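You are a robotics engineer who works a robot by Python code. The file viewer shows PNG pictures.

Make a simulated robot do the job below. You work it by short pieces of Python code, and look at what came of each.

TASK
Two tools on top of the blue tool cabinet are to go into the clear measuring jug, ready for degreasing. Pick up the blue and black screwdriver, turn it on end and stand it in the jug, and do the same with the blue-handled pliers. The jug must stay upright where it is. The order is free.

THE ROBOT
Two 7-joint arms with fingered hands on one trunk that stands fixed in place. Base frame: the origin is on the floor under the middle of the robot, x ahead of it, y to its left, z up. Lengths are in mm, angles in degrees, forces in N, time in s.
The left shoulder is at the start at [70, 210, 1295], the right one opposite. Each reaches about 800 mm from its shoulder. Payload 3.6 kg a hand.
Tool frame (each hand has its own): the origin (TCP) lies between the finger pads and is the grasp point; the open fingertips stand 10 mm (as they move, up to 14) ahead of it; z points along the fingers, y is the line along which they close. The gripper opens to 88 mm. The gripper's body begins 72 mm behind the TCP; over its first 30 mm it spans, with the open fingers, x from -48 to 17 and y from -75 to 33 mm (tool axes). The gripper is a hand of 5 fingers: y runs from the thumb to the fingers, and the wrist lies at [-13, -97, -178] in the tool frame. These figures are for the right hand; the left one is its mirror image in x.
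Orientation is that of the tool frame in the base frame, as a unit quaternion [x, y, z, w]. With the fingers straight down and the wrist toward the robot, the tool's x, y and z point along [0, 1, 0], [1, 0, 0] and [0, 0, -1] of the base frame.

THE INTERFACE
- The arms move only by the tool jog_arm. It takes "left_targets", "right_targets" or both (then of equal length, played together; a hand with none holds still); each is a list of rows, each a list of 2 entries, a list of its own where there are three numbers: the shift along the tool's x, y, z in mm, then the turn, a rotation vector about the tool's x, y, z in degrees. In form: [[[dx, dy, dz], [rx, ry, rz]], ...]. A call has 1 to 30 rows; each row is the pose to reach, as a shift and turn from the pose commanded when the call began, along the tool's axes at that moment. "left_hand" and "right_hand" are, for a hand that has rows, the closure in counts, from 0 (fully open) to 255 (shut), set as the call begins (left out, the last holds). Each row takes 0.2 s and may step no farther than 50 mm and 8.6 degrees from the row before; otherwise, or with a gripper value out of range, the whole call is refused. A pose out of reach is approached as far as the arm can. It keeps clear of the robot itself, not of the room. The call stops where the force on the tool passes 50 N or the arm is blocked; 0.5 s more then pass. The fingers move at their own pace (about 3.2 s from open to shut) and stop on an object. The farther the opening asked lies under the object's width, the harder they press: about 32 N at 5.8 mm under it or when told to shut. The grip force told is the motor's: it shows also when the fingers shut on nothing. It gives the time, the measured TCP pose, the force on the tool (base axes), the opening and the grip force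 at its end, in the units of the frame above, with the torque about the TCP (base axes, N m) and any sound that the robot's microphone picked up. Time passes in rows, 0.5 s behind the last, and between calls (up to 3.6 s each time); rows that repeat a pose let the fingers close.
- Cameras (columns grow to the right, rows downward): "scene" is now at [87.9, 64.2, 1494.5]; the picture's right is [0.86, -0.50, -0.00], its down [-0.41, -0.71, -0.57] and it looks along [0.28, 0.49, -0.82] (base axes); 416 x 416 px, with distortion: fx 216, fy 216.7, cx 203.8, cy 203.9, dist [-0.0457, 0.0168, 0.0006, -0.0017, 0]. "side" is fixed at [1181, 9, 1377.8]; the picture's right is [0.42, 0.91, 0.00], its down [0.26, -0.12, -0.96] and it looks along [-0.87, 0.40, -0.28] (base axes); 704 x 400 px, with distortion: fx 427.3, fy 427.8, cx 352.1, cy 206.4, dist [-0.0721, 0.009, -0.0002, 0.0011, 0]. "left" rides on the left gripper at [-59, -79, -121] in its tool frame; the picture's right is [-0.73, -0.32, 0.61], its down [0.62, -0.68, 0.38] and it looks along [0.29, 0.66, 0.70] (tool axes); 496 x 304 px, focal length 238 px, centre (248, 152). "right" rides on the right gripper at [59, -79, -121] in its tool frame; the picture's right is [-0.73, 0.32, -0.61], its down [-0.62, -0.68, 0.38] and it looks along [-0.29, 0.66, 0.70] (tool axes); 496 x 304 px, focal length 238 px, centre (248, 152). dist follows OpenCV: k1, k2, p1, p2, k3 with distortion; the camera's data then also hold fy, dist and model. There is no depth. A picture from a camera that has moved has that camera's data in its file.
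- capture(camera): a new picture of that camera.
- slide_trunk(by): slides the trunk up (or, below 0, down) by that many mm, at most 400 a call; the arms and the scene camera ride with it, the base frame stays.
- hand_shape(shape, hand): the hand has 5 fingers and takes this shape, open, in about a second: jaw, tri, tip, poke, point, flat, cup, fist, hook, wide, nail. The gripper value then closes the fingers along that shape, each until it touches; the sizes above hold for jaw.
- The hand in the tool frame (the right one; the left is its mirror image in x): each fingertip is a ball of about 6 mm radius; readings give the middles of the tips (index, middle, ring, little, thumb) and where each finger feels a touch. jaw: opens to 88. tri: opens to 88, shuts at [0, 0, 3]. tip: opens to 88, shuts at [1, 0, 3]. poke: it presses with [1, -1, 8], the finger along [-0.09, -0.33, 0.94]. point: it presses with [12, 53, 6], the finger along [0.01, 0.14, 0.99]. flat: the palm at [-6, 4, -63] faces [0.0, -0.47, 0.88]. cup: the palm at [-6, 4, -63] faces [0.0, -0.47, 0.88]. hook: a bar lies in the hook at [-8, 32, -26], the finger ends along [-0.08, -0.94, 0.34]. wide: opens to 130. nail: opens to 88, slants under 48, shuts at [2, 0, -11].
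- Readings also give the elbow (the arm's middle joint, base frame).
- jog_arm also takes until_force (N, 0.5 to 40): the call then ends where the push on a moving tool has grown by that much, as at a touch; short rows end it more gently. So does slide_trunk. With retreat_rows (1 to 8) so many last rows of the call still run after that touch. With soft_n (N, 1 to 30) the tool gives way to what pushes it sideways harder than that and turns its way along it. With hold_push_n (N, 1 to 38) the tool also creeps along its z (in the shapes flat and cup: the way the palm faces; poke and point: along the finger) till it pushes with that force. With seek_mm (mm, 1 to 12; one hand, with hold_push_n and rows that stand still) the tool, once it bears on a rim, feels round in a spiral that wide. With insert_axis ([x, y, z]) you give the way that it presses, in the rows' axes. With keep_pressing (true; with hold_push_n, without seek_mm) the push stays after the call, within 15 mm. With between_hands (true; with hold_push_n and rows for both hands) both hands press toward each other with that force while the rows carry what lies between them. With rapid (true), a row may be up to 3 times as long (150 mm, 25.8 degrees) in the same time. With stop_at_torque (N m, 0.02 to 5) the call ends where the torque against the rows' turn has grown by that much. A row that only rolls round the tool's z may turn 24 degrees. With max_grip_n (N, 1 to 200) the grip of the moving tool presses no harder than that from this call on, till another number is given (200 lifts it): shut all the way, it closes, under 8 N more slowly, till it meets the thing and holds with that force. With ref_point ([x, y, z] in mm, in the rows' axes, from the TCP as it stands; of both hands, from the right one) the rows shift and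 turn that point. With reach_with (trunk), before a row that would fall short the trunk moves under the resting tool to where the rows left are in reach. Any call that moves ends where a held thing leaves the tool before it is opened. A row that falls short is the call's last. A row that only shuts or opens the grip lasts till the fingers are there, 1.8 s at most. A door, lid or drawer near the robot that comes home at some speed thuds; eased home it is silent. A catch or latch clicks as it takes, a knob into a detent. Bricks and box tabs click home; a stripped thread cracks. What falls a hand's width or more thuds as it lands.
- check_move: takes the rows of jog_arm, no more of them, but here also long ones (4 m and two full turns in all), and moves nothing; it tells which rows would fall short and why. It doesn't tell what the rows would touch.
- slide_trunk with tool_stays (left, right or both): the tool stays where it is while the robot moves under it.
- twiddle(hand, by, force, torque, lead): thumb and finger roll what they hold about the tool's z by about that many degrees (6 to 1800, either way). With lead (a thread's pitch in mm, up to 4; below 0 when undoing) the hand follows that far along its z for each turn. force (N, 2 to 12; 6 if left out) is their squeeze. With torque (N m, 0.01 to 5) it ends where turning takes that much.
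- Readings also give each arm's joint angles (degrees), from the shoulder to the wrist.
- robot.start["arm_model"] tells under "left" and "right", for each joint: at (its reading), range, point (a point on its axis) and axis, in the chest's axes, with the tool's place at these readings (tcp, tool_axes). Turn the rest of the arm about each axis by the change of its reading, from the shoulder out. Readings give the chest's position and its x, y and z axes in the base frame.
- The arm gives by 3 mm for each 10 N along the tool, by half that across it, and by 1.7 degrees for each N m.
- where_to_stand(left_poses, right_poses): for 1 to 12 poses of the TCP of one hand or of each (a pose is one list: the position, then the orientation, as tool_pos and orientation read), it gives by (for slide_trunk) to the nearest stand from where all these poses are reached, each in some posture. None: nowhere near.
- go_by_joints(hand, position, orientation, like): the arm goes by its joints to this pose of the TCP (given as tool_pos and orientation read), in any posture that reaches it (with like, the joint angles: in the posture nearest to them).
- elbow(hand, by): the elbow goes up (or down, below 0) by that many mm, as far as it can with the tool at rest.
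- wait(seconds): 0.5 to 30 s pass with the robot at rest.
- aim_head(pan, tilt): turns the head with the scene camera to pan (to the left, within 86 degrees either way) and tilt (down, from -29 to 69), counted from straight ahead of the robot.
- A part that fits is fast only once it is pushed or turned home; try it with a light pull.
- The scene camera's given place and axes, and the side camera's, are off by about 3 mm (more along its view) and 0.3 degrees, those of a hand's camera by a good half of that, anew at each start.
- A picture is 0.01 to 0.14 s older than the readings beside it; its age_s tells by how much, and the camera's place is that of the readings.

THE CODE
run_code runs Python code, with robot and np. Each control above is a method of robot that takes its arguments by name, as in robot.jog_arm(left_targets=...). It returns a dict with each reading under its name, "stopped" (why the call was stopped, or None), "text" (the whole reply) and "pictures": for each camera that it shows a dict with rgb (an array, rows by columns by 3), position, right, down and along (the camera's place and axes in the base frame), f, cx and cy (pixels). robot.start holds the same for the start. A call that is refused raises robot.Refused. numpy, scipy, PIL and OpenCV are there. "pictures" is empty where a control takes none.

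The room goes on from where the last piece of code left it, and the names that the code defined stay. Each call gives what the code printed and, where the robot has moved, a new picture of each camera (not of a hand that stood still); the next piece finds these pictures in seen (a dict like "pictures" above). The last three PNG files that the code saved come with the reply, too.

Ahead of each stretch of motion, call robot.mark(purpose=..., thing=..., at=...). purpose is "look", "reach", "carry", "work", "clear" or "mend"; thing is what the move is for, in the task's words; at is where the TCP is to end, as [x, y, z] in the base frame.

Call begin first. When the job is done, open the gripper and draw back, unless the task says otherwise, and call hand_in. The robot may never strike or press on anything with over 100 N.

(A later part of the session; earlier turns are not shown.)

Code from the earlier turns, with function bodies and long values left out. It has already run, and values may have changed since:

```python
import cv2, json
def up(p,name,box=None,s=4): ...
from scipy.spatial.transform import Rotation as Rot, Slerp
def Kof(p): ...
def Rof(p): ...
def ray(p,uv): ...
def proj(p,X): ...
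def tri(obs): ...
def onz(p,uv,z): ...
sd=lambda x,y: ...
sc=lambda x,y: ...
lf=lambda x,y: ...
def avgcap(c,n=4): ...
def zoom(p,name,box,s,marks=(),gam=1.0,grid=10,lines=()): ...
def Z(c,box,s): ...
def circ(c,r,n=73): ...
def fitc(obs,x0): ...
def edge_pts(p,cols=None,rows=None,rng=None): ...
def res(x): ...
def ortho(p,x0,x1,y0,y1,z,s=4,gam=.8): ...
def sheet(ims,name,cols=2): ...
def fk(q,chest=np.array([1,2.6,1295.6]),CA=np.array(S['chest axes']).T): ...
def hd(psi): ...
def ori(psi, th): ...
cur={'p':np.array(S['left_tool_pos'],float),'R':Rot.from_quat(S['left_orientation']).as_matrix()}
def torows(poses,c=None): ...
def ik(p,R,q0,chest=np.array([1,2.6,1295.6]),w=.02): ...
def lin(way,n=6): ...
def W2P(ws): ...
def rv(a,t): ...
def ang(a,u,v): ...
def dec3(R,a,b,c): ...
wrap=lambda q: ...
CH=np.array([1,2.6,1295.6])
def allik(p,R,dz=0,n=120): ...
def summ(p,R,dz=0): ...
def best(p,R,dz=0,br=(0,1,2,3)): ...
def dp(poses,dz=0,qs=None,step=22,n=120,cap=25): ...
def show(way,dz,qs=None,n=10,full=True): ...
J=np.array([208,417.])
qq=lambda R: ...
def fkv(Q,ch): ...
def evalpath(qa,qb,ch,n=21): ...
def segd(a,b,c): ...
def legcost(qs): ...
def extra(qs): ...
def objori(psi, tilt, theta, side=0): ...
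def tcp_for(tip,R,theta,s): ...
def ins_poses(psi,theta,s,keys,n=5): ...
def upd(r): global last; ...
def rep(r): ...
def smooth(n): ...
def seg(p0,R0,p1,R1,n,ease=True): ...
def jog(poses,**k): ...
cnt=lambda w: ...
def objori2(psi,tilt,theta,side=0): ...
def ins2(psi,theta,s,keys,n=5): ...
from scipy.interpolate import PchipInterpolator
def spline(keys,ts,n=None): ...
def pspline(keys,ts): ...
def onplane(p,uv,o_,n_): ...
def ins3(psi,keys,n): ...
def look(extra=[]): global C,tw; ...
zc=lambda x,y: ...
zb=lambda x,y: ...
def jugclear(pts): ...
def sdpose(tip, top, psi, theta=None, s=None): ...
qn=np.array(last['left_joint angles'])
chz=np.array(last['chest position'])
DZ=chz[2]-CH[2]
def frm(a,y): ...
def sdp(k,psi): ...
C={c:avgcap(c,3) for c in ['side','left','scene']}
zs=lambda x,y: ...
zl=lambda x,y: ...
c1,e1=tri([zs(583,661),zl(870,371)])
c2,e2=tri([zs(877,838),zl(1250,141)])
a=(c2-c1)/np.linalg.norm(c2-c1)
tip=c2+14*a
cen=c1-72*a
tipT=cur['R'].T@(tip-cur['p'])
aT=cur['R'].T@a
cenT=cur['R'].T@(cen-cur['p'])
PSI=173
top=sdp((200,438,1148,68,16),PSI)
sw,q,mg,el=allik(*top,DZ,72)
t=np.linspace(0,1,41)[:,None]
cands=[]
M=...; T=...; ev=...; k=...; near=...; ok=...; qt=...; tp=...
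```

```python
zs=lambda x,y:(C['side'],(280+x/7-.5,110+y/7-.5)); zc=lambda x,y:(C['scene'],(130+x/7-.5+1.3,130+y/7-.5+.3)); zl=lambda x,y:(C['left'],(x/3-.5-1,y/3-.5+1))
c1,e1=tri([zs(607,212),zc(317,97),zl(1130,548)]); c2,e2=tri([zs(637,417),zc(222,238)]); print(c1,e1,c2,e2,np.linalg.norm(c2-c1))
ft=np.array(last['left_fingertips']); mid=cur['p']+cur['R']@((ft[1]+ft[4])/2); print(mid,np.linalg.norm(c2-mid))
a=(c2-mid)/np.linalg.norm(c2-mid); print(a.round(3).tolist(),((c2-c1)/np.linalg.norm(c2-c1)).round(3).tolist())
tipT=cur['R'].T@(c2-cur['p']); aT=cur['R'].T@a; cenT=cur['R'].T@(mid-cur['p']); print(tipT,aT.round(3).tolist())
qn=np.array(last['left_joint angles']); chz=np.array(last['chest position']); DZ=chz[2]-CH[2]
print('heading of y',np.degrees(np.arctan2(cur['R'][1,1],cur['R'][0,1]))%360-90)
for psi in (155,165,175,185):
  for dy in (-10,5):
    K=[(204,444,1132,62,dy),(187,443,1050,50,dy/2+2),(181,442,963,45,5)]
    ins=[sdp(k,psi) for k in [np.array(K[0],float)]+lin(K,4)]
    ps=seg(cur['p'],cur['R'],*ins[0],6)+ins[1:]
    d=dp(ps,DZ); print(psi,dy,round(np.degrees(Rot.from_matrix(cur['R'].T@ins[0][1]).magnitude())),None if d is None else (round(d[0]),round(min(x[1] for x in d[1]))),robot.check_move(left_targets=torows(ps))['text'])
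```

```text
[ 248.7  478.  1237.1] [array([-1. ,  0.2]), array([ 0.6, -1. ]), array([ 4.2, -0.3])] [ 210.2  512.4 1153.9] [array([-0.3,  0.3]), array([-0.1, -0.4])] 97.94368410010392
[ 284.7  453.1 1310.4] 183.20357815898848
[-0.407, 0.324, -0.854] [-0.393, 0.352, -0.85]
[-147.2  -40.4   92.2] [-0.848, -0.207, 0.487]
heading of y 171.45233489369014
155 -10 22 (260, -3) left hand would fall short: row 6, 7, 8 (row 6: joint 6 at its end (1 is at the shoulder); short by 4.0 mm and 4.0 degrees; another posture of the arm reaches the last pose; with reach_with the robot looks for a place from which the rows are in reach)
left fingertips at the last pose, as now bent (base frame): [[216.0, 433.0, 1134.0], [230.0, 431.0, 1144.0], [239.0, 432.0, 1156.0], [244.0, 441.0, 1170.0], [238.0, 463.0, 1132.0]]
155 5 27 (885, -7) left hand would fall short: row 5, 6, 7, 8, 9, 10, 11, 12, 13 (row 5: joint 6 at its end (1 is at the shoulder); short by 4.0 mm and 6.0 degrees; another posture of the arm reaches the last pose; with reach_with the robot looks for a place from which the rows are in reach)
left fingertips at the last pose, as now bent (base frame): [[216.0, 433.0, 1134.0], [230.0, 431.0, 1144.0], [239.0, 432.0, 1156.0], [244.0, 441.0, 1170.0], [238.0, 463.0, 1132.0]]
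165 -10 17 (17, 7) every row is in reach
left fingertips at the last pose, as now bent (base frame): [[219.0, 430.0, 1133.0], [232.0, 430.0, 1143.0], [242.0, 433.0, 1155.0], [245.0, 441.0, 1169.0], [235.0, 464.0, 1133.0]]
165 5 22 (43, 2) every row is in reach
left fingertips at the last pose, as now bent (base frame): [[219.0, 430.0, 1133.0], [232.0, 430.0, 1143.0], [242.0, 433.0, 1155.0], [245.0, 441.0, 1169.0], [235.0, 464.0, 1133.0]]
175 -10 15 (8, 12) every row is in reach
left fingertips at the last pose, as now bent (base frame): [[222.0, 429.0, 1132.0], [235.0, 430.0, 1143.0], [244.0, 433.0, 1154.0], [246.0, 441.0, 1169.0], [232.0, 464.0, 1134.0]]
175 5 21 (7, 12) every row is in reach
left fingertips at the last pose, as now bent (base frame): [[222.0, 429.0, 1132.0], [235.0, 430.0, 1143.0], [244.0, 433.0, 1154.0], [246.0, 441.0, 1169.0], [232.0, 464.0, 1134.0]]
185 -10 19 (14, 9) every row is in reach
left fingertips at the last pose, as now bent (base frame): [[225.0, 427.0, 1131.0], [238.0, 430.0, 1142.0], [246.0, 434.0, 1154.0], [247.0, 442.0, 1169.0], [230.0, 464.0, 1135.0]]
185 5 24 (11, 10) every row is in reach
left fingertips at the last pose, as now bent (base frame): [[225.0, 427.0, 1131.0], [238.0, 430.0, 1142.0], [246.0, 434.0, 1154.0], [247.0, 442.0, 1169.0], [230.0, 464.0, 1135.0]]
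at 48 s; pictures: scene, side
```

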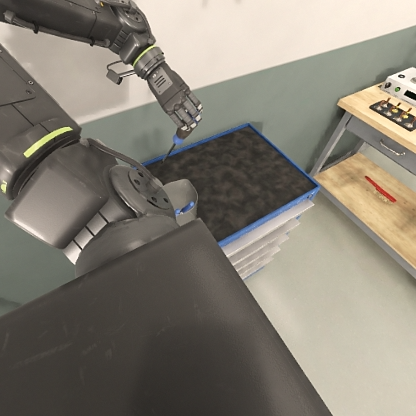

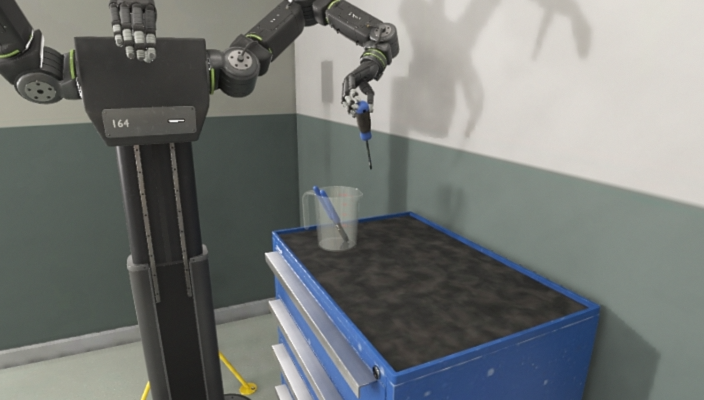

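```python
PSI=177
def collar(p):
    im=p['rgb'].astype(int); m=((im[...,2]-im[...,0])>25).astype(np.uint8); m[:160]=0; m[215:]=0; m[:,:330]=0; m[:,385:]=0
    m=cv2.morphologyEx(m,cv2.MORPH_OPEN,cv2.getStructuringElement(cv2.MORPH_ELLIPSE,(21,21))); ys,xs=np.nonzero(m)
    return np.array([xs.mean(),ys.mean()]) if len(xs) else np.zeros(2)
c0=collar(C['left']); print(c0)
robot.mark(purpose='carry',thing='blue and black screwdriver',at=sdp((181,442,963,45,5),PSI)[0].round().tolist())
keys=[(cur['p'],cur['R']),sdp((207,470,1142,64,-20),175),sdp((202,444,1124,61,0),PSI)]
ps=pspline(keys,[0,4,7]); print(np.array([p+R@tipT for p,R in ps]))
r=jog(ps); c1=collar(robot.capture(camera='left')['pictures']['left']); print(c1,r['left_fingertips'],r['left_ft_force'])
if np.linalg.norm(c1-c0)<3 and r['stopped'] is None:
    k=PchipInterpolator([0,2,6,11],np.array([(202,444,1124,61,0),(197,444,1103,58,1),(185,443,1045,50,3),(180,442,988,45,5)]))(np.arange(1,12))
    ps=[sdp(a,PSI) for a in k]
    chk=robot.check_move(left_targets=torows(ps))['text']; print(chk)
    if 'every row' in chk: r=jog(ps)
rep(r); look([tipT,cenT])
```

```text
[357.8 185.7]
[[ 209.6  501.1 1150.6]
 [ 208.7  490.2 1147.6]
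 [ 207.8  479.8 1144.7]
 [ 207.   470.  1142. ]
 [ 205.8  460.8 1137.8]
 [ 204.1  452.1 1131.4]
 [ 202.   444.  1124. ]]
[0. 0.] [[-0.3, 19.2, 3.1], [10.0, 11.8, 2.6], [23.5, 8.7, -2.0], [35.7, 11.0, -10.1], [-9.3, -17.8, 3.2]] [-0.1, 0.2, -1.4]
time_s: 49.7
left_tool_pos: [264.2, 440.4, 1290.5]
left_orientation: [0.945, 0.049, 0.31, 0.091]
left_ft_force: [-0.1, 0.2, -1.4]
left_wrist_torque: [0.04, -0.06, 0.01]
left_grip_width: 16.8
left_grasp_force: 31.8
left_shape: jaw
left_fingertips: [[-0.3, 19.2, 3.1], [10.0, 11.8, 2.6], [23.5, 8.7, -2.0], [35.7, 11.0, -10.1], [-9.3, -17.8, 3.2]]
left_touch: [[-0.1, 16.8, 3.4], [8.5, 11.7, 6.4], -, -, [-8.1, -15.2, 2.6]]
left_joint angles: [41.8, 137.6, -73.8, 116.9, 2.6, 64.7, 25.4]
left_elbow: [-63.3, 440.2, 1556.5]
left joints allow a turn about the tool's z of: [130.0, -60.0]
trunk travel left (down, up): [-935.0, 5.0]
chest position: [0.4, 2.5, 1399.0]
chest axes: [[1.0, 0.0, -0.0011], [0.0, 1.0, -0.0015], [0.0011, 0.0015, 1.0]]
head pan, tilt: [59.9, 55.3]
[[ 266.5  421.1 1291.8]
 [ 274.2  430.  1296.6]
 [ 282.2  435.7 1307.4]
 [ 287.3  436.4 1321.3]
 [ 258.   456.  1279. ]
 [ 199.4  445.  1124.4]
 [ 272.4  443.6 1292.4]]
at 50 s; pictures: scene, left, side, a.png, b.png, c.png
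```

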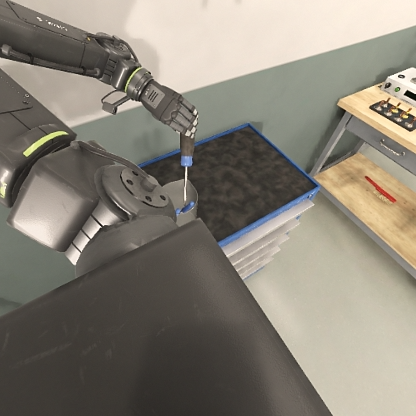

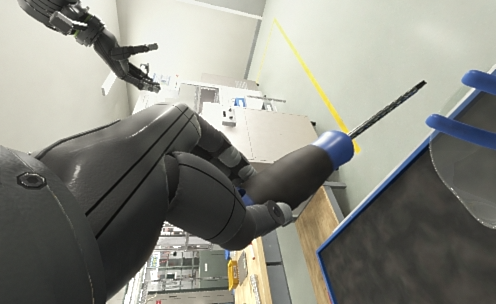

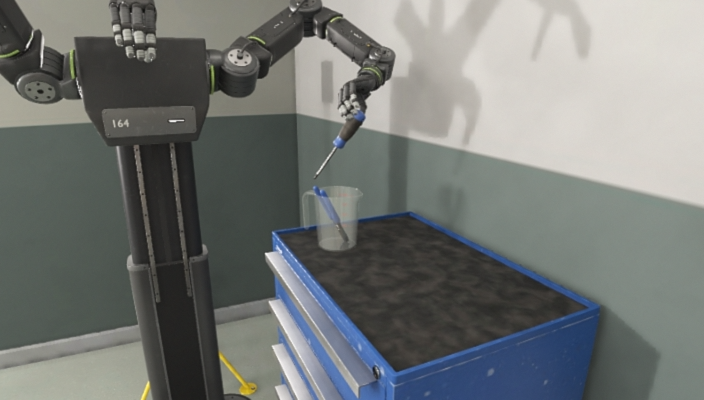

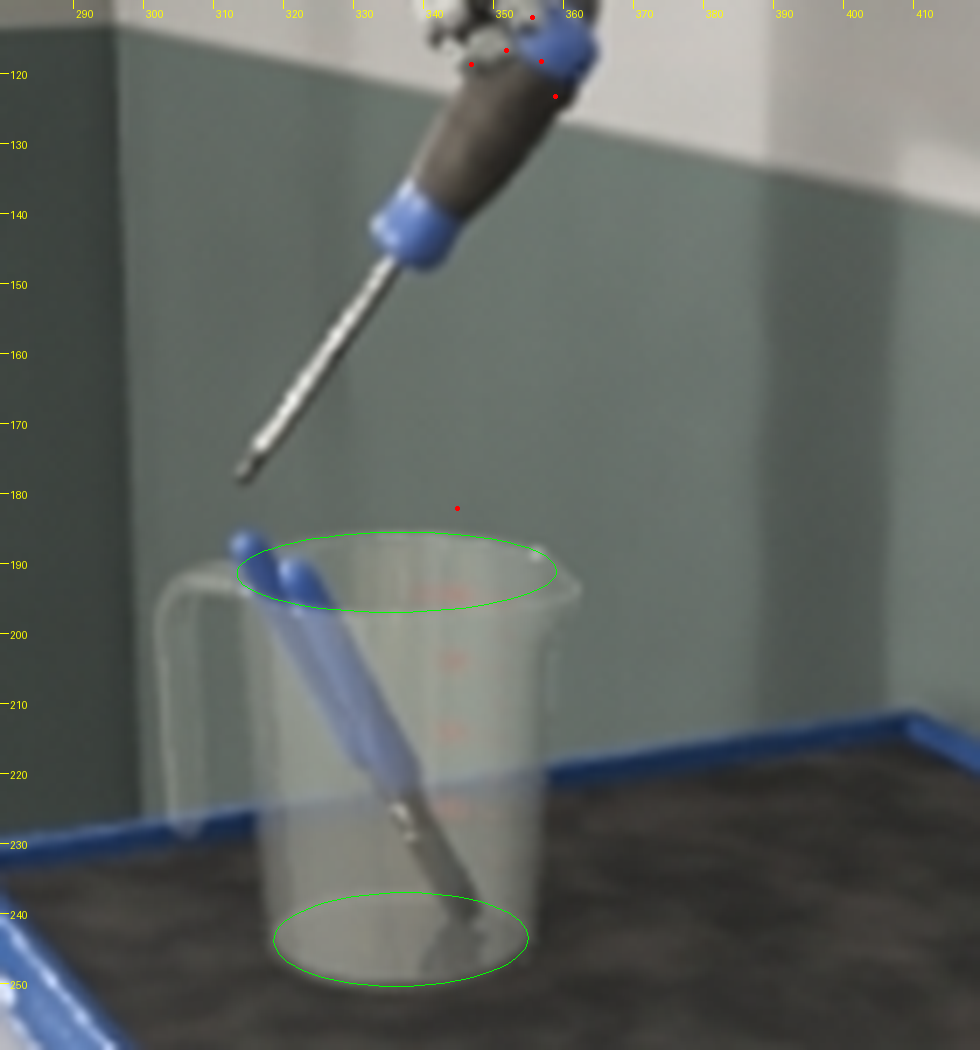

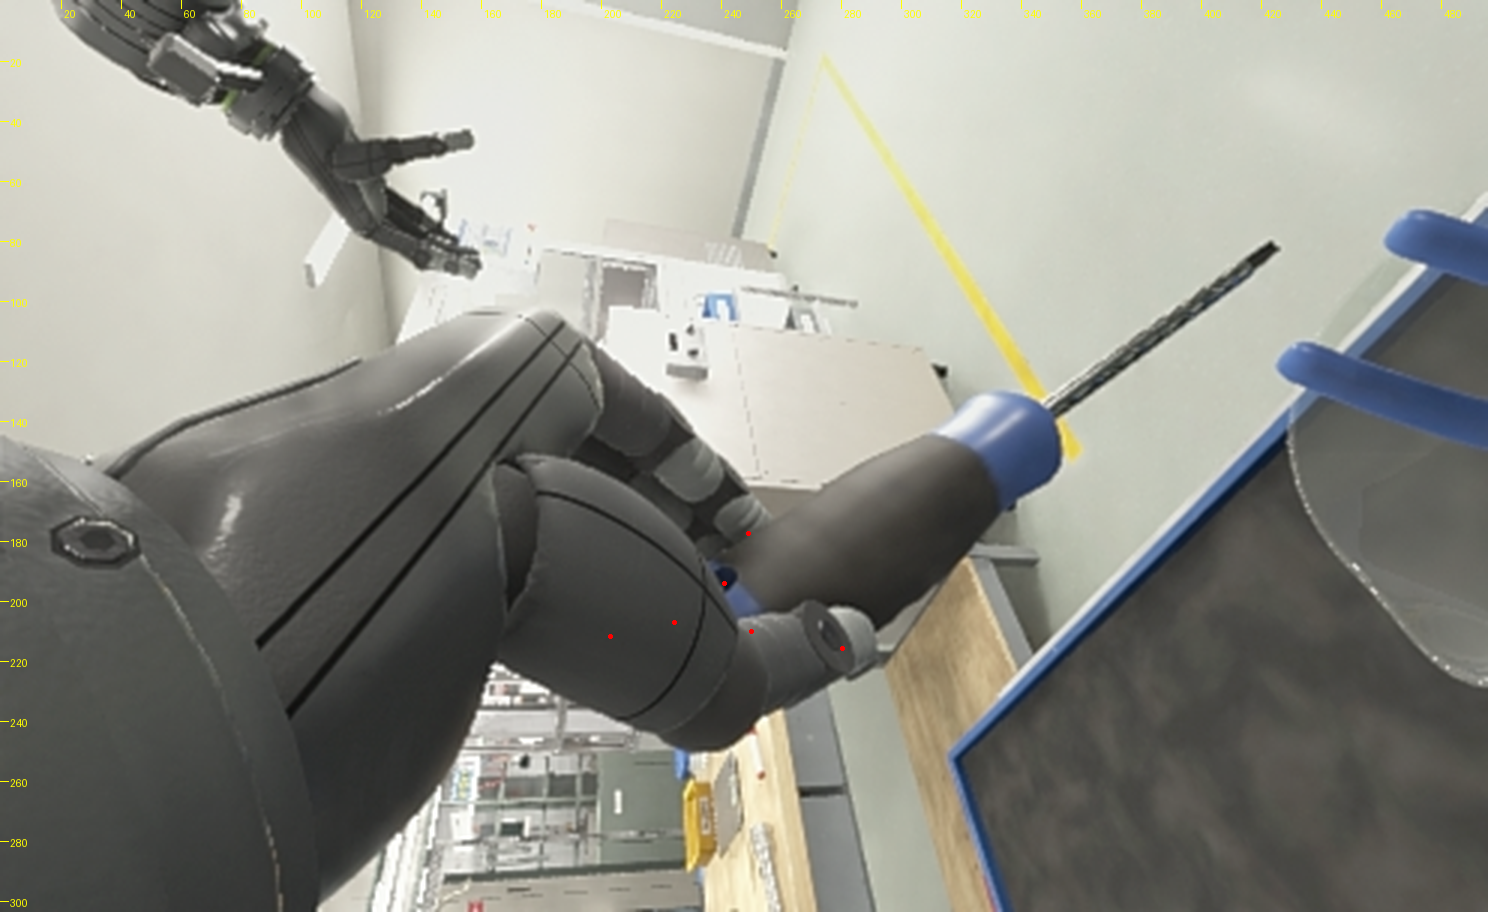

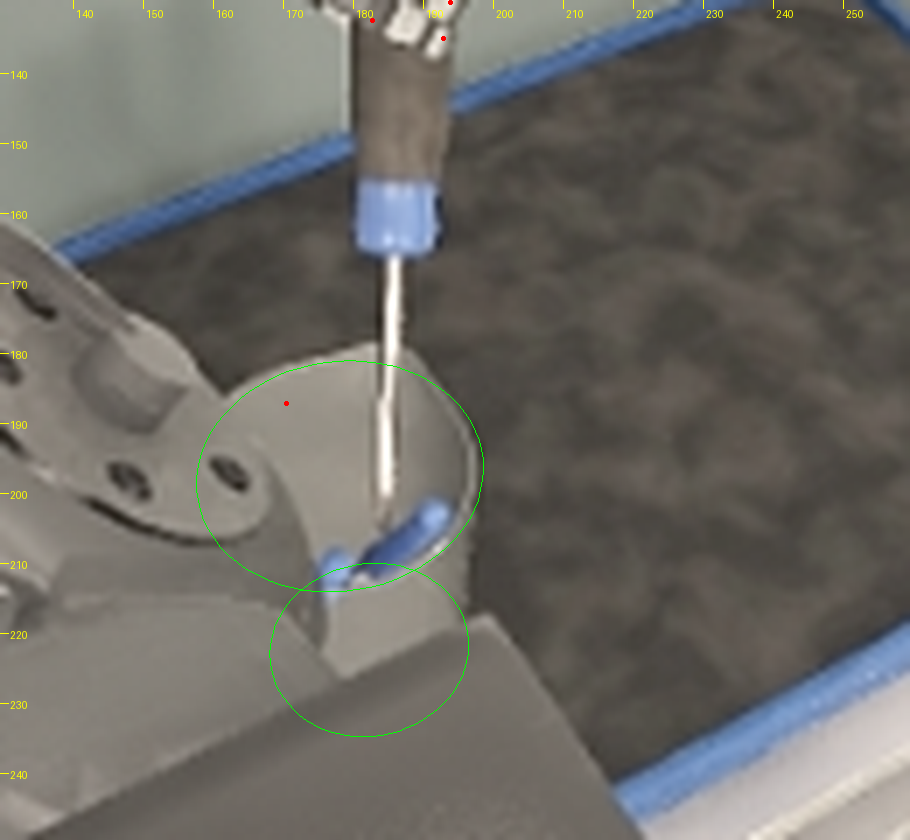

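```python
zs=lambda x,y:(C['side'],(280+x/7-.5,110+y/7-.5)); zc=lambda x,y:(C['scene'],(130+x/7-.5+1.3,130+y/7-.5+.3)); zl=lambda x,y:(C['left'],(x/3-.5-1,y/3-.5+1))
c2,e2=tri([zs(240,482),zc(383,530),zl(1277,243)]); t3=cur['R'].T@(c2-cur['p']); print(c2,e2,t3)
tA,tB=tipT.copy(),t3
cenT=np.array([1,-1,3.]); m=(tA+tB)/2-cenT; aT=m/np.linalg.norm(m); tipT=cenT+aT*177; print(tipT)
goal=sdp((204,424,1126,58,10),175)
ps=seg(cur['p'],cur['R'],*goal,5)+[goal]*2
print(goal[0],np.array([goal[0]+goal[1]@x for x in (tA,tipT,tB)]))
robot.mark(purpose='mend',thing='blue and black screwdriver',at=goal[0].round().tolist())
r=jog(ps,max_grip_n=12); rep(r); look([tipT,cenT])
```

```text
[ 202.4  357.6 1142.7] [array([-0.7,  0.3]), array([-0.4, -0.4]), array([-0.6,  1.3])] [-147.2   48.9   91.9]
[-150.7    4.4   94.1]
[ 267.7  434.7 1291.5] [[ 208.4  468.7 1126.8]
 [ 204.   424.  1126. ]
 [ 202.6  379.8 1132.6]]
time_s: 51.7
left_tool_pos: [268.7, 434.4, 1292.4]
left_orientation: [0.947, -0.018, 0.319, 0.044]
left_ft_force: [-0.1, 0.9, -0.9]
left_mean force: [0.07, -0.33, -0.89]
left_wrist_torque: [-0.03, 0.01, -0.02]
left_grip_width: 19.7
left_grasp_force: 12.5
left_shape: jaw
left_fingertips: [[-5.8, 17.0, 3.0], [9.4, 14.2, 4.1], [23.2, 10.8, -0.1], [35.7, 11.0, -10.1], [0.0, -22.4, 3.0]]
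left_touch: [[-4.8, 13.0, 4.0], [9.5, 9.4, 4.8], [19.7, 8.7, 1.2], -, [-0.1, -18.0, 4.0]]
left_joint angles: [40.5, 138.7, -69.6, 119.2, -2.4, 62.7, 23.2]
left_elbow: [-59.4, 431.9, 1567.0]
left joints allow a turn about the tool's z of: [120.0, -60.0]
trunk travel left (down, up): [-935.0, 5.0]
chest position: [0.5, 2.5, 1399.0]
chest axes: [[1.0, 0.0, -0.0012], [0.0, 1.0, -0.0015], [0.0012, 0.0015, 1.0]]
head pan, tilt: [59.9, 55.3]
[[ 264.8  417.2 1287.7]
 [ 277.8  419.8 1295.9]
 [ 286.4  423.5 1307.3]
 [ 290.4  424.2 1322.8]
 [ 271.9  456.4 1288.4]
 [ 205.2  422.1 1126.9]
 [ 271.4  435.1 1290.6]]
at 52 s; pictures: scene, left, side, a.png, b.png, c.png
```

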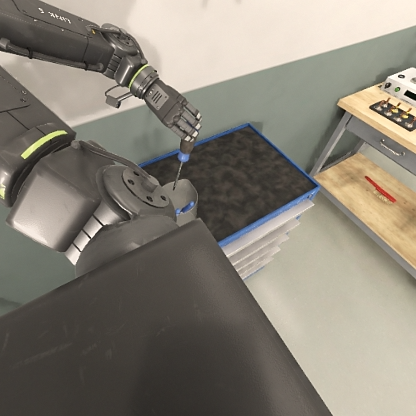

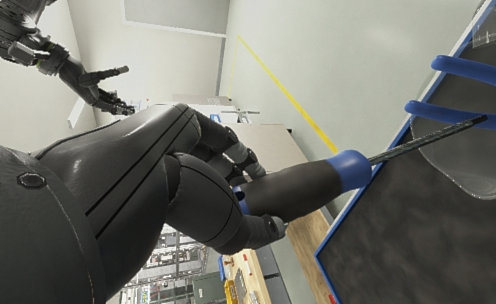

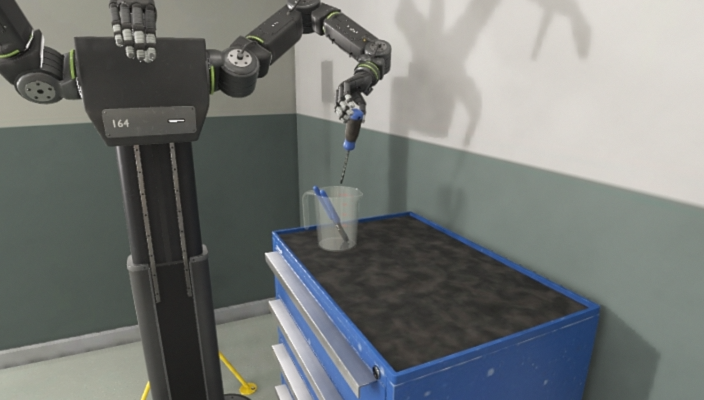

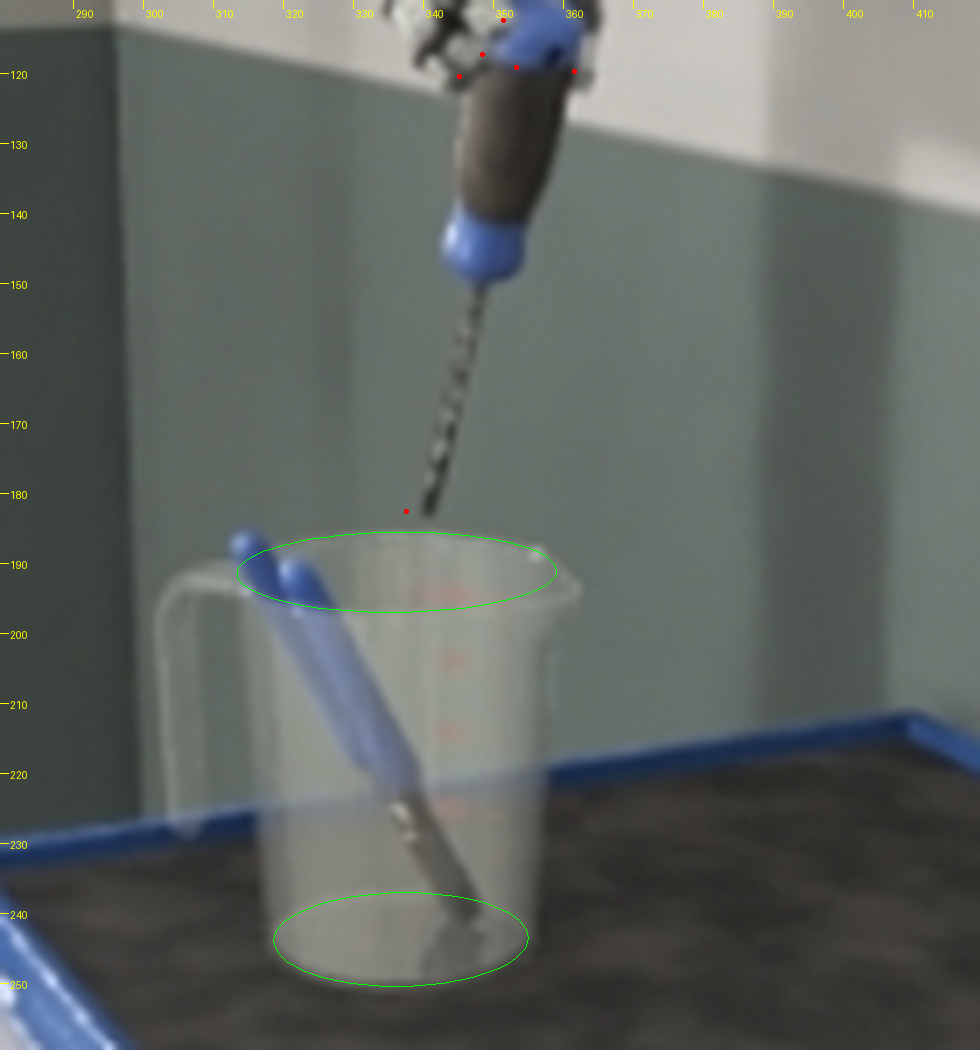

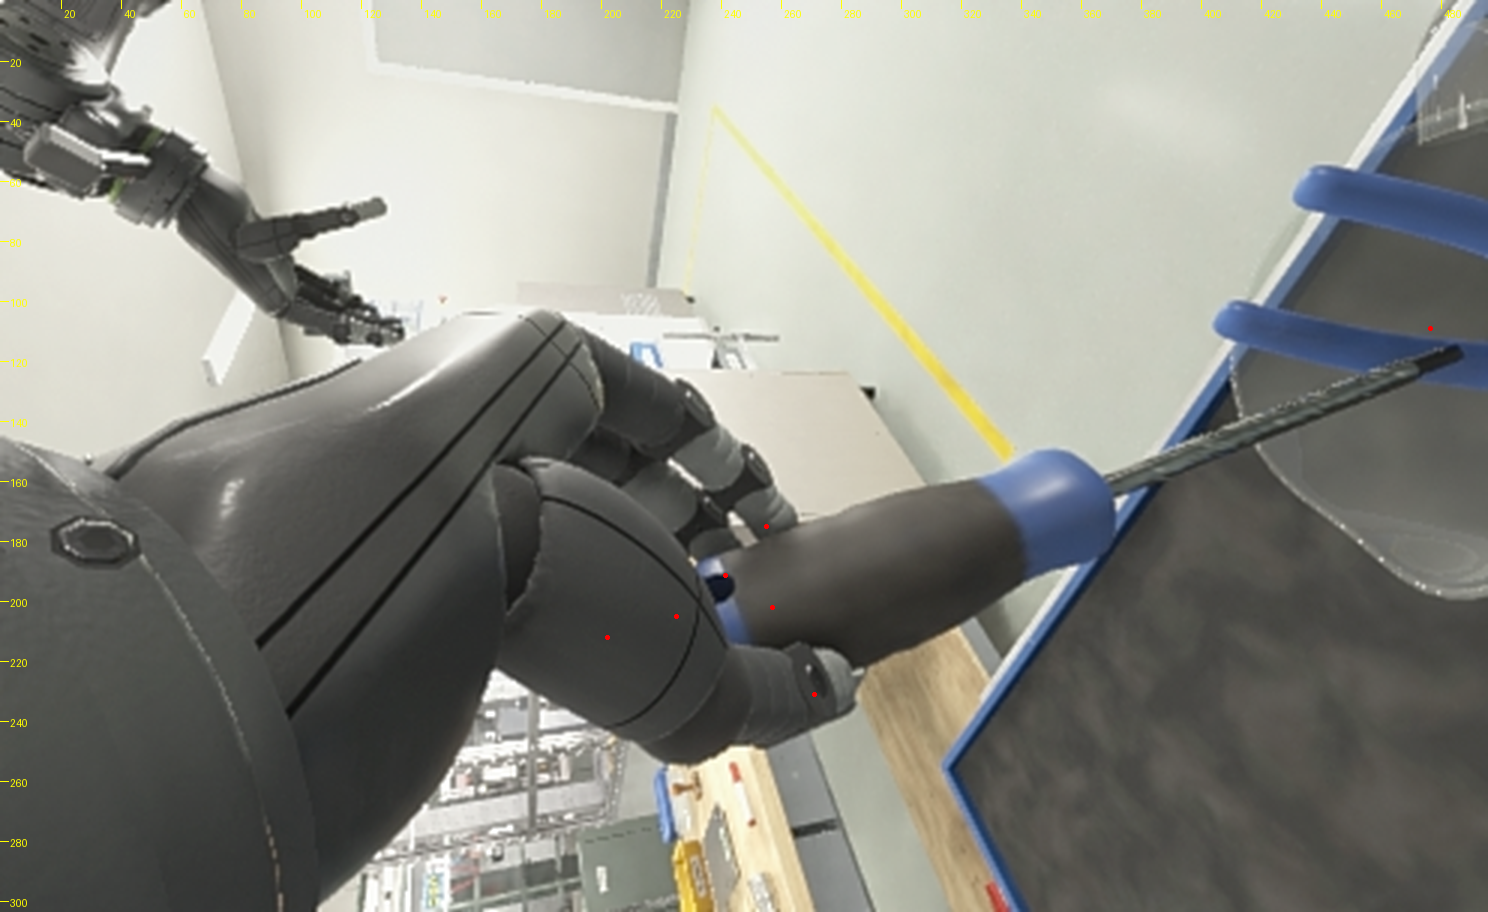

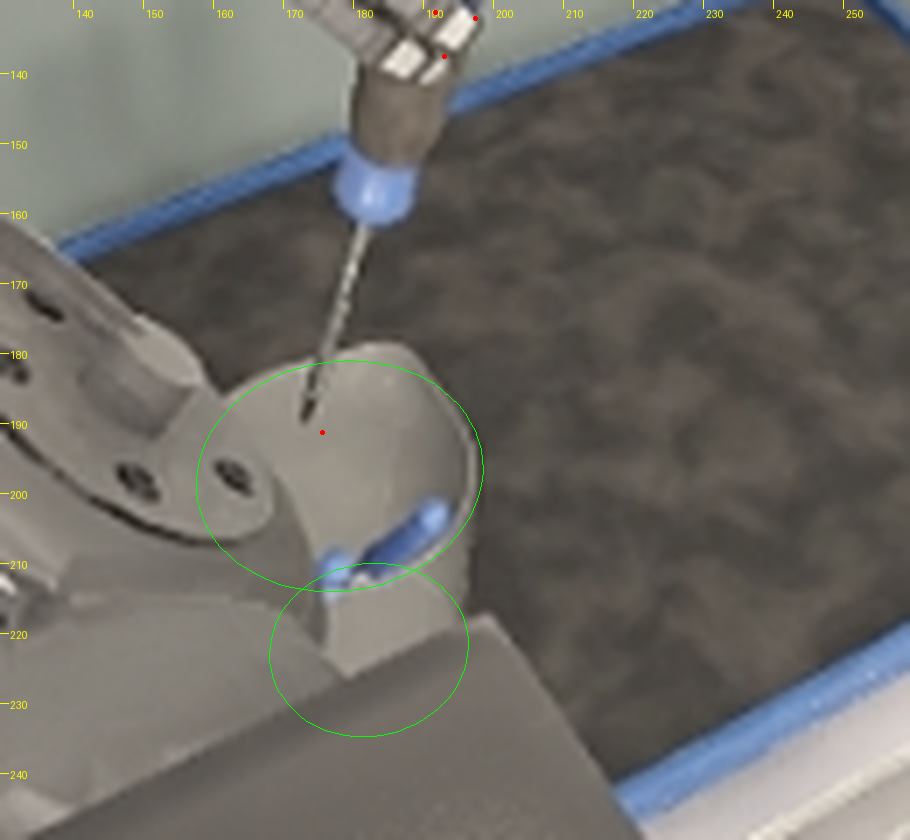

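```python
c2,e2=tri([zs(427,517),zc(304,424),zl(1461,350)]); tipT=cur['R'].T@(c2-cur['p']); print(c2,e2,tipT)
cenT=np.array([0,-2.7,3.5]); aT=(tipT-cenT)/np.linalg.norm(tipT-cenT)
def collar(p):
    im=p['rgb'].astype(int); m=((im[...,2]-im[...,0])>25).astype(np.uint8); m[:120]=0; m[215:]=0; m[:,:305]=0; m[:,385:]=0
    m=cv2.morphologyEx(m,cv2.MORPH_OPEN,cv2.getStructuringElement(cv2.MORPH_ELLIPSE,(21,21))); ys,xs=np.nonzero(m)
    return np.array([xs.mean(),ys.mean()]) if len(xs) else np.zeros(2)
c0=collar(C['left']); PSI=175
robot.mark(purpose='carry',thing='blue and black screwdriver',at=sdp((181,442,963,45,5),PSI)[0].round().tolist())
a=cur['R']@aT; k0=(*c2,143*a[0]/a[2],143*a[1]/a[2]); print(k0)
k=PchipInterpolator([0,2,7],np.array([k0,(199,434,1107,56,5),(185,443,1040,49,5)]))(np.arange(1,8))
ps=[sdp(x,PSI) for x in k]
ps2=[sdp(x,PSI) for x in lin([(185,443,1040,49,5),(181,443,1012,46,5),(180,442,985,45,5)],3)]
chk=robot.check_move(left_targets=torows(ps+ps2))['text']; print(chk)
if 'every row' in chk:
    r=jog(ps); c1=collar(robot.capture(camera='left')['pictures']['left']); print(c0,c1,r['left_fingertips'],r['left_ft_force'])
    if np.linalg.norm(c1-c0)<3 and r['stopped'] is None: r=jog(ps2)
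rep(r); look([tipT,cenT])
```

```text
[ 205.8  429.6 1124. ] [array([-0.1,  0. ]), array([ 0.5, -0.4]), array([ 2.5, -1.9])] [-151.9   -3.4   96.1]
(np.float64(205.83173481333444), np.float64(429.5874595494133), np.float64(1124.0492388260795), np.float64(56.327076253376184), np.float64(6.1985601527045))
every row is in reach
left fingertips at the last pose, as now bent (base frame): [[227.0, 428.0, 1152.0], [239.0, 431.0, 1161.0], [247.0, 434.0, 1173.0], [250.0, 435.0, 1189.0], [234.0, 467.0, 1154.0]]
[353.3 168.7] [351.3 165.5] [[-3.6, 17.0, 3.1], [9.4, 13.9, 4.5], [23.2, 10.8, -0.1], [35.7, 11.0, -10.1], [-1.2, -21.4, 2.7]] [0.0, 0.6, -1.6]
time_s: 53.7
left_tool_pos: [240.0, 446.4, 1210.7]
left_orientation: [0.94, -0.022, 0.337, 0.038]
left_ft_force: [0.0, 0.6, -1.6]
left_wrist_torque: [-0.03, -0.05, 0.02]
left_grip_width: 20.0
left_grasp_force: 12.2
left_shape: jaw
left_fingertips: [[-3.6, 17.0, 3.1], [9.4, 13.9, 4.5], [23.2, 10.8, -0.1], [35.7, 11.0, -10.1], [-1.2, -21.4, 2.7]]
left_touch: [[-4.0, 14.0, 4.0], [8.4, 10.7, 5.5], [20.1, 9.0, 1.9], -, [0.4, -18.7, 3.9]]
left_joint angles: [45.0, 133.2, -86.6, 118.4, -5.8, 57.3, 9.6]
left_elbow: [-60.6, 453.6, 1534.5]
left joints allow a turn about the tool's z of: [100.0, -120.0]
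trunk travel left (down, up): [-935.0, 5.0]
chest position: [0.4, 2.7, 1399.0]
chest axes: [[1.0, 0.0, -0.0011], [0.0, 1.0, -0.0016], [0.0011, 0.0016, 1.0]]
head pan, tilt: [59.9, 55.3]
[[ 238.   429.3 1207. ]
 [ 249.2  432.  1214. ]
 [ 257.1  435.3 1226.1]
 [ 260.4  435.8 1241.8]
 [ 242.2  467.5 1206.6]
 [ 183.8  443.9 1040. ]
 [ 242.4  448.8 1207.9]]
at 54 s; pictures: scene, left, side, a.png, b.png, c.png
```

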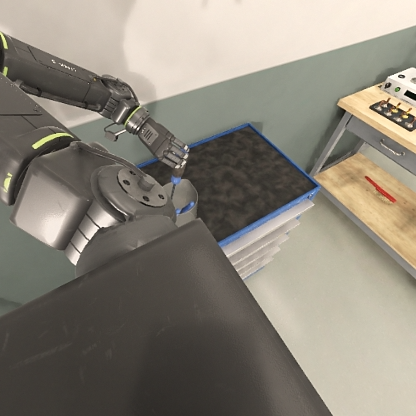

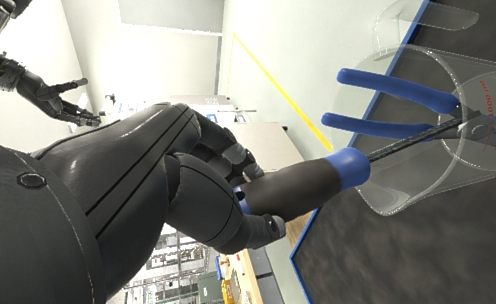

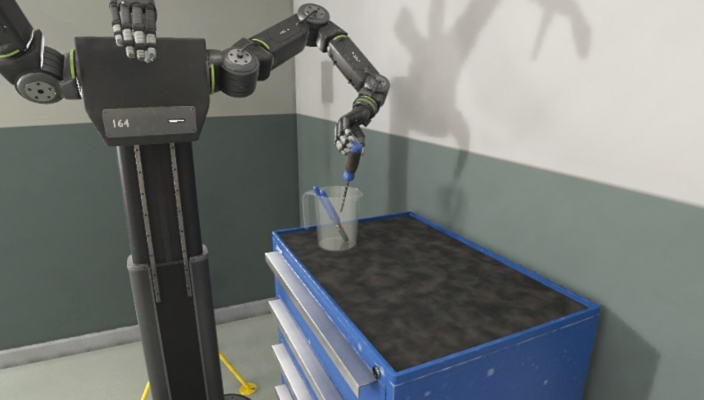

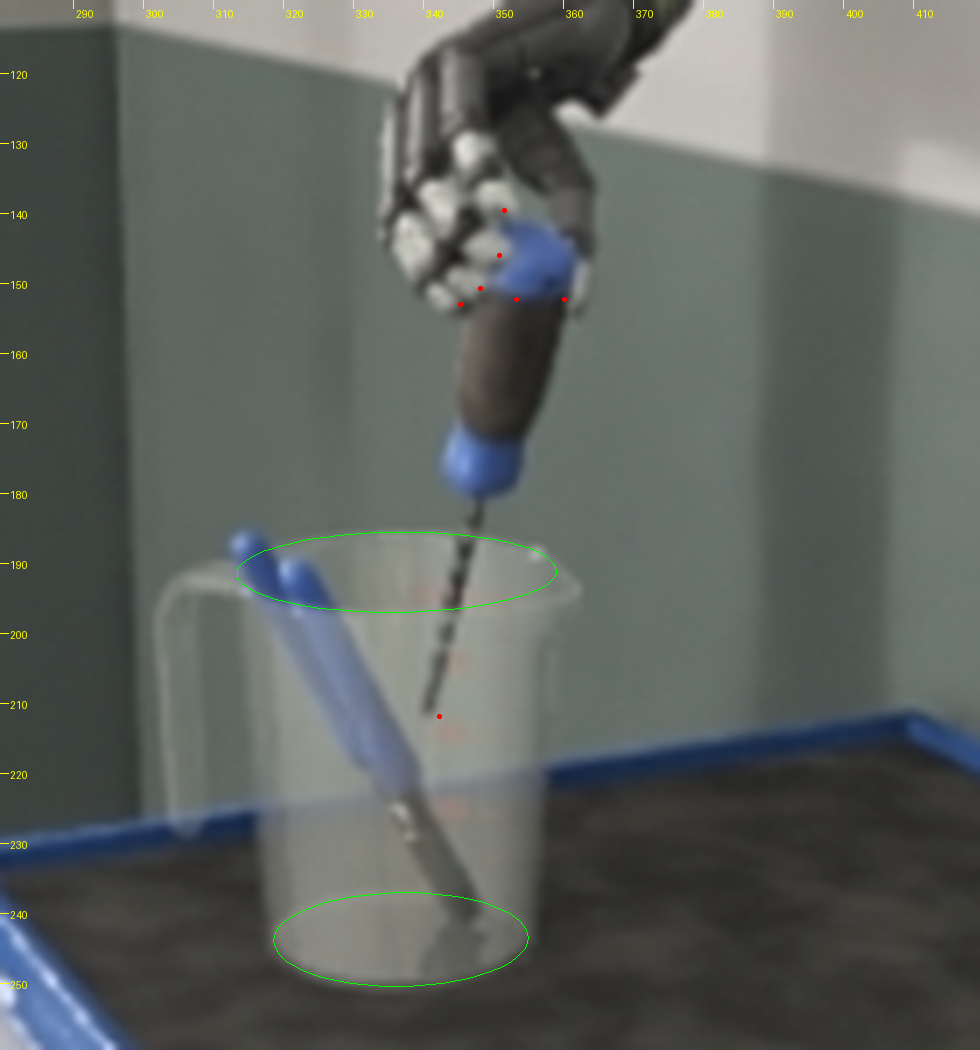

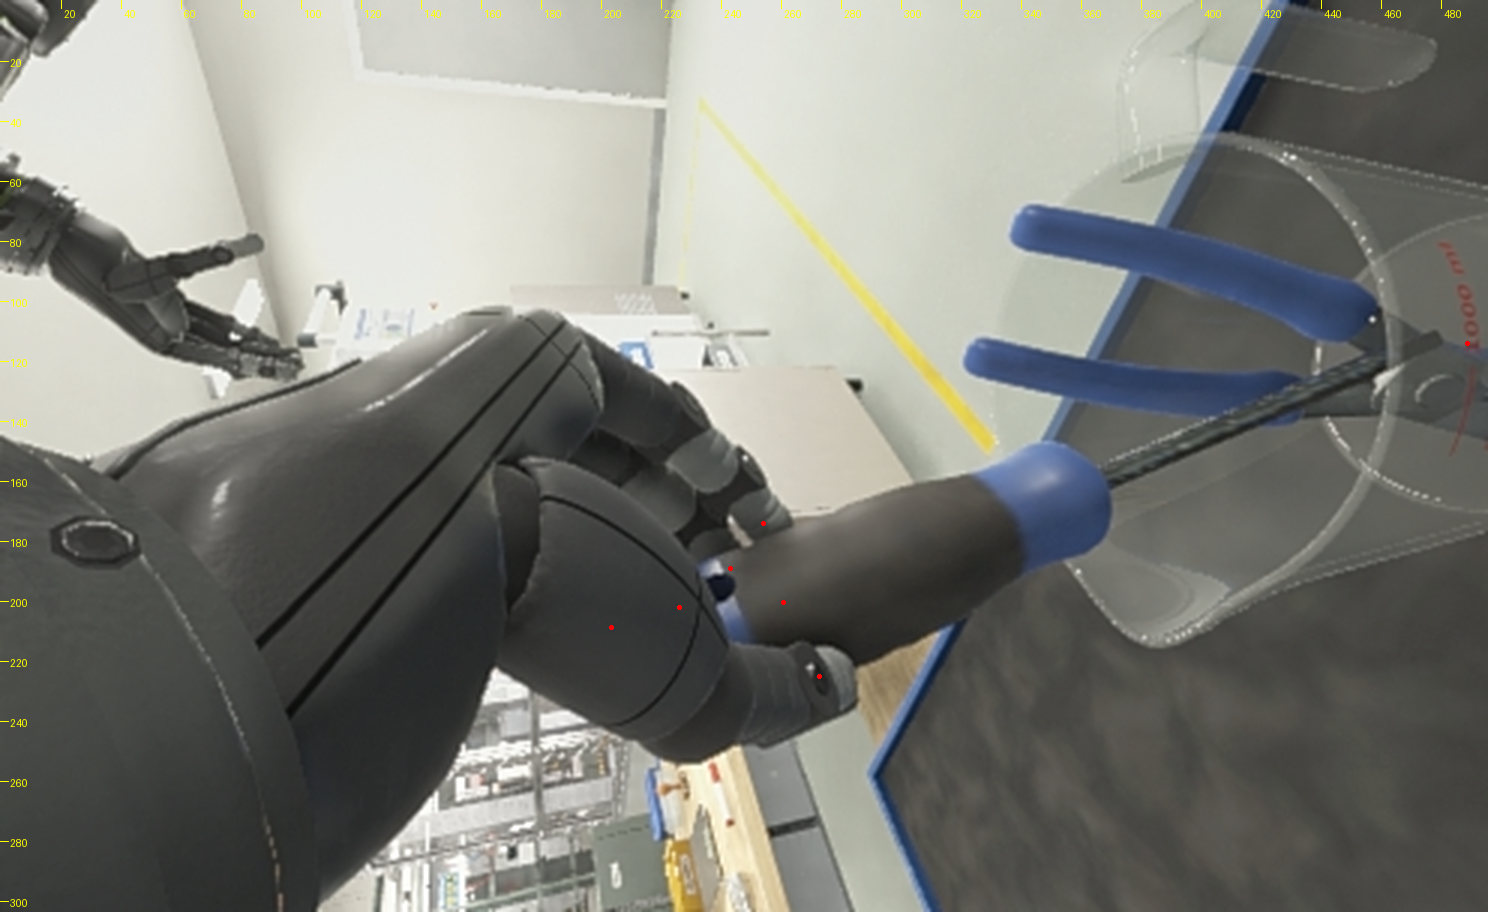

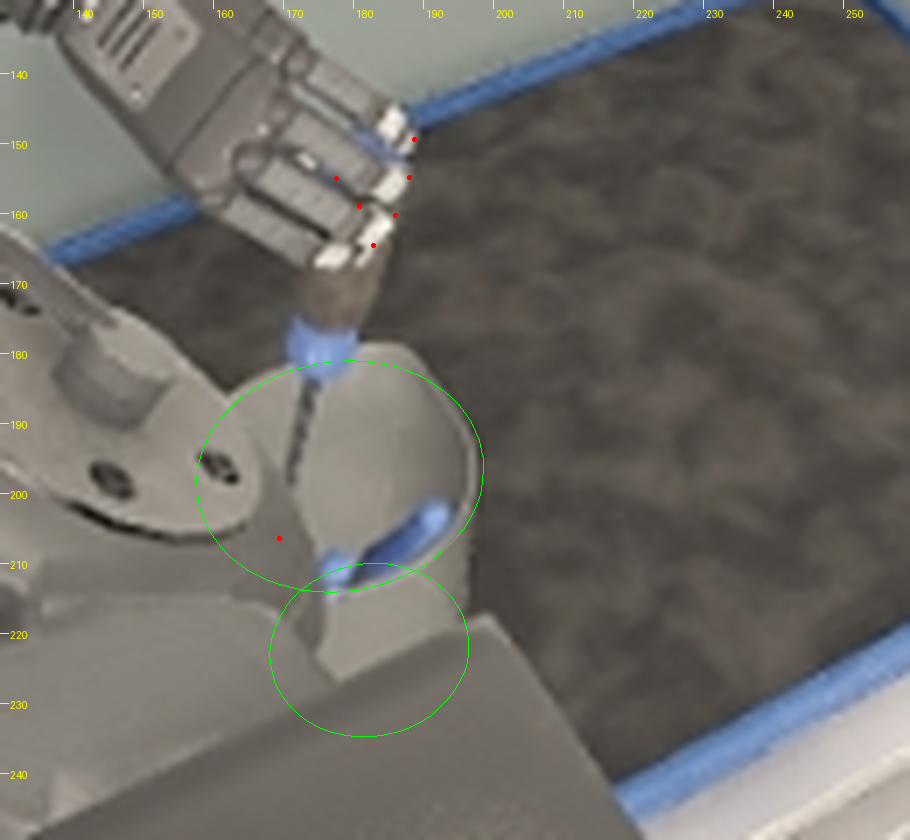

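```python
zl=lambda x,y:(C['left'],(x/3-.5+1,y/3-.5-.5))
c2,e2=tri([zs(427,716),zl(1441,338)]); tipT=cur['R'].T@(c2-cur['p']); print(c2,e2,tipT)
aT=(tipT-cenT)/np.linalg.norm(tipT-cenT)
a=cur['R']@aT; k0=(*c2,143*a[0]/a[2],143*a[1]/a[2])
ps=[sdp(x,PSI) for x in lin([k0,(181,442,1008,48,6),(180,442,982,49,6)],3)]
r=jog(ps); print(r['left_tool_pos'],r['left_ft_force'],r['stopped'])
if r['stopped'] is None and r['left_ft_force'][2]<0.5:
    ps=[sdp(x,PSI) for x in lin([(180,442,982,49,6),(180,442,959,51,6)],12)]
    r=jog(ps,until_force=1.5)
rep(r); look([tipT,cenT])
```

```text
[ 184.3  439.  1040.9] [array([0.1, 0. ]), array([-0.3, -0.4])] [-150.9    1.5   96.1]
[235.1, 447.1, 1151.4] [0.8, 0.2, -1.0] None
time_s: 58.3
left_tool_pos: [237.3, 446.2, 1134.2]
left_orientation: [0.941, -0.027, 0.334, 0.036]
left_ft_force: [-0.9, -0.3, -1.0]
left_wrist_torque: [-0.03, 0.03, -0.01]
left_grip_width: 20.1
left_grasp_force: 11.8
left_shape: jaw
left_fingertips: [[-4.8, 17.3, 2.4], [9.5, 13.8, 4.1], [24.4, 11.4, -0.9], [35.7, 11.0, -10.1], [1.9, -22.0, 3.5]]
left_touch: [[-3.4, 14.0, 3.8], [6.9, 12.1, 5.5], [20.7, 9.5, 0.3], -, [1.3, -17.6, 3.2]]
left_joint angles: [47.4, 123.5, -98.1, 114.4, -6.5, 50.7, 0.5]
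left_elbow: [-40.8, 482.0, 1494.4]
left joints allow a turn about the tool's z of: [110.0, -140.0]
trunk travel left (down, up): [-935.0, 5.0]
chest position: [0.8, 3.3, 1399.0]
chest axes: [[1.0, 0.0, -0.0011], [0.0, 1.0, -0.0017], [0.0011, 0.0017, 1.0]]
head pan, tilt: [59.9, 55.3]
stopped in row 12 (left hand): the force on the tool changed by as much as was asked; the commanded pose now lies on the row's line, as far along as the tool got
[[ 233.8  428.9 1130.2]
 [ 246.2  431.8 1137.7]
 [ 254.8  434.3 1150.9]
 [ 257.8  435.2 1165.1]
 [ 242.6  467.8 1131.6]
 [ 180.5  440.5  964.7]
 [ 239.7  448.6 1131.4]]
at 58 s; pictures: scene, left, side, a.png, b.png, c.png
```

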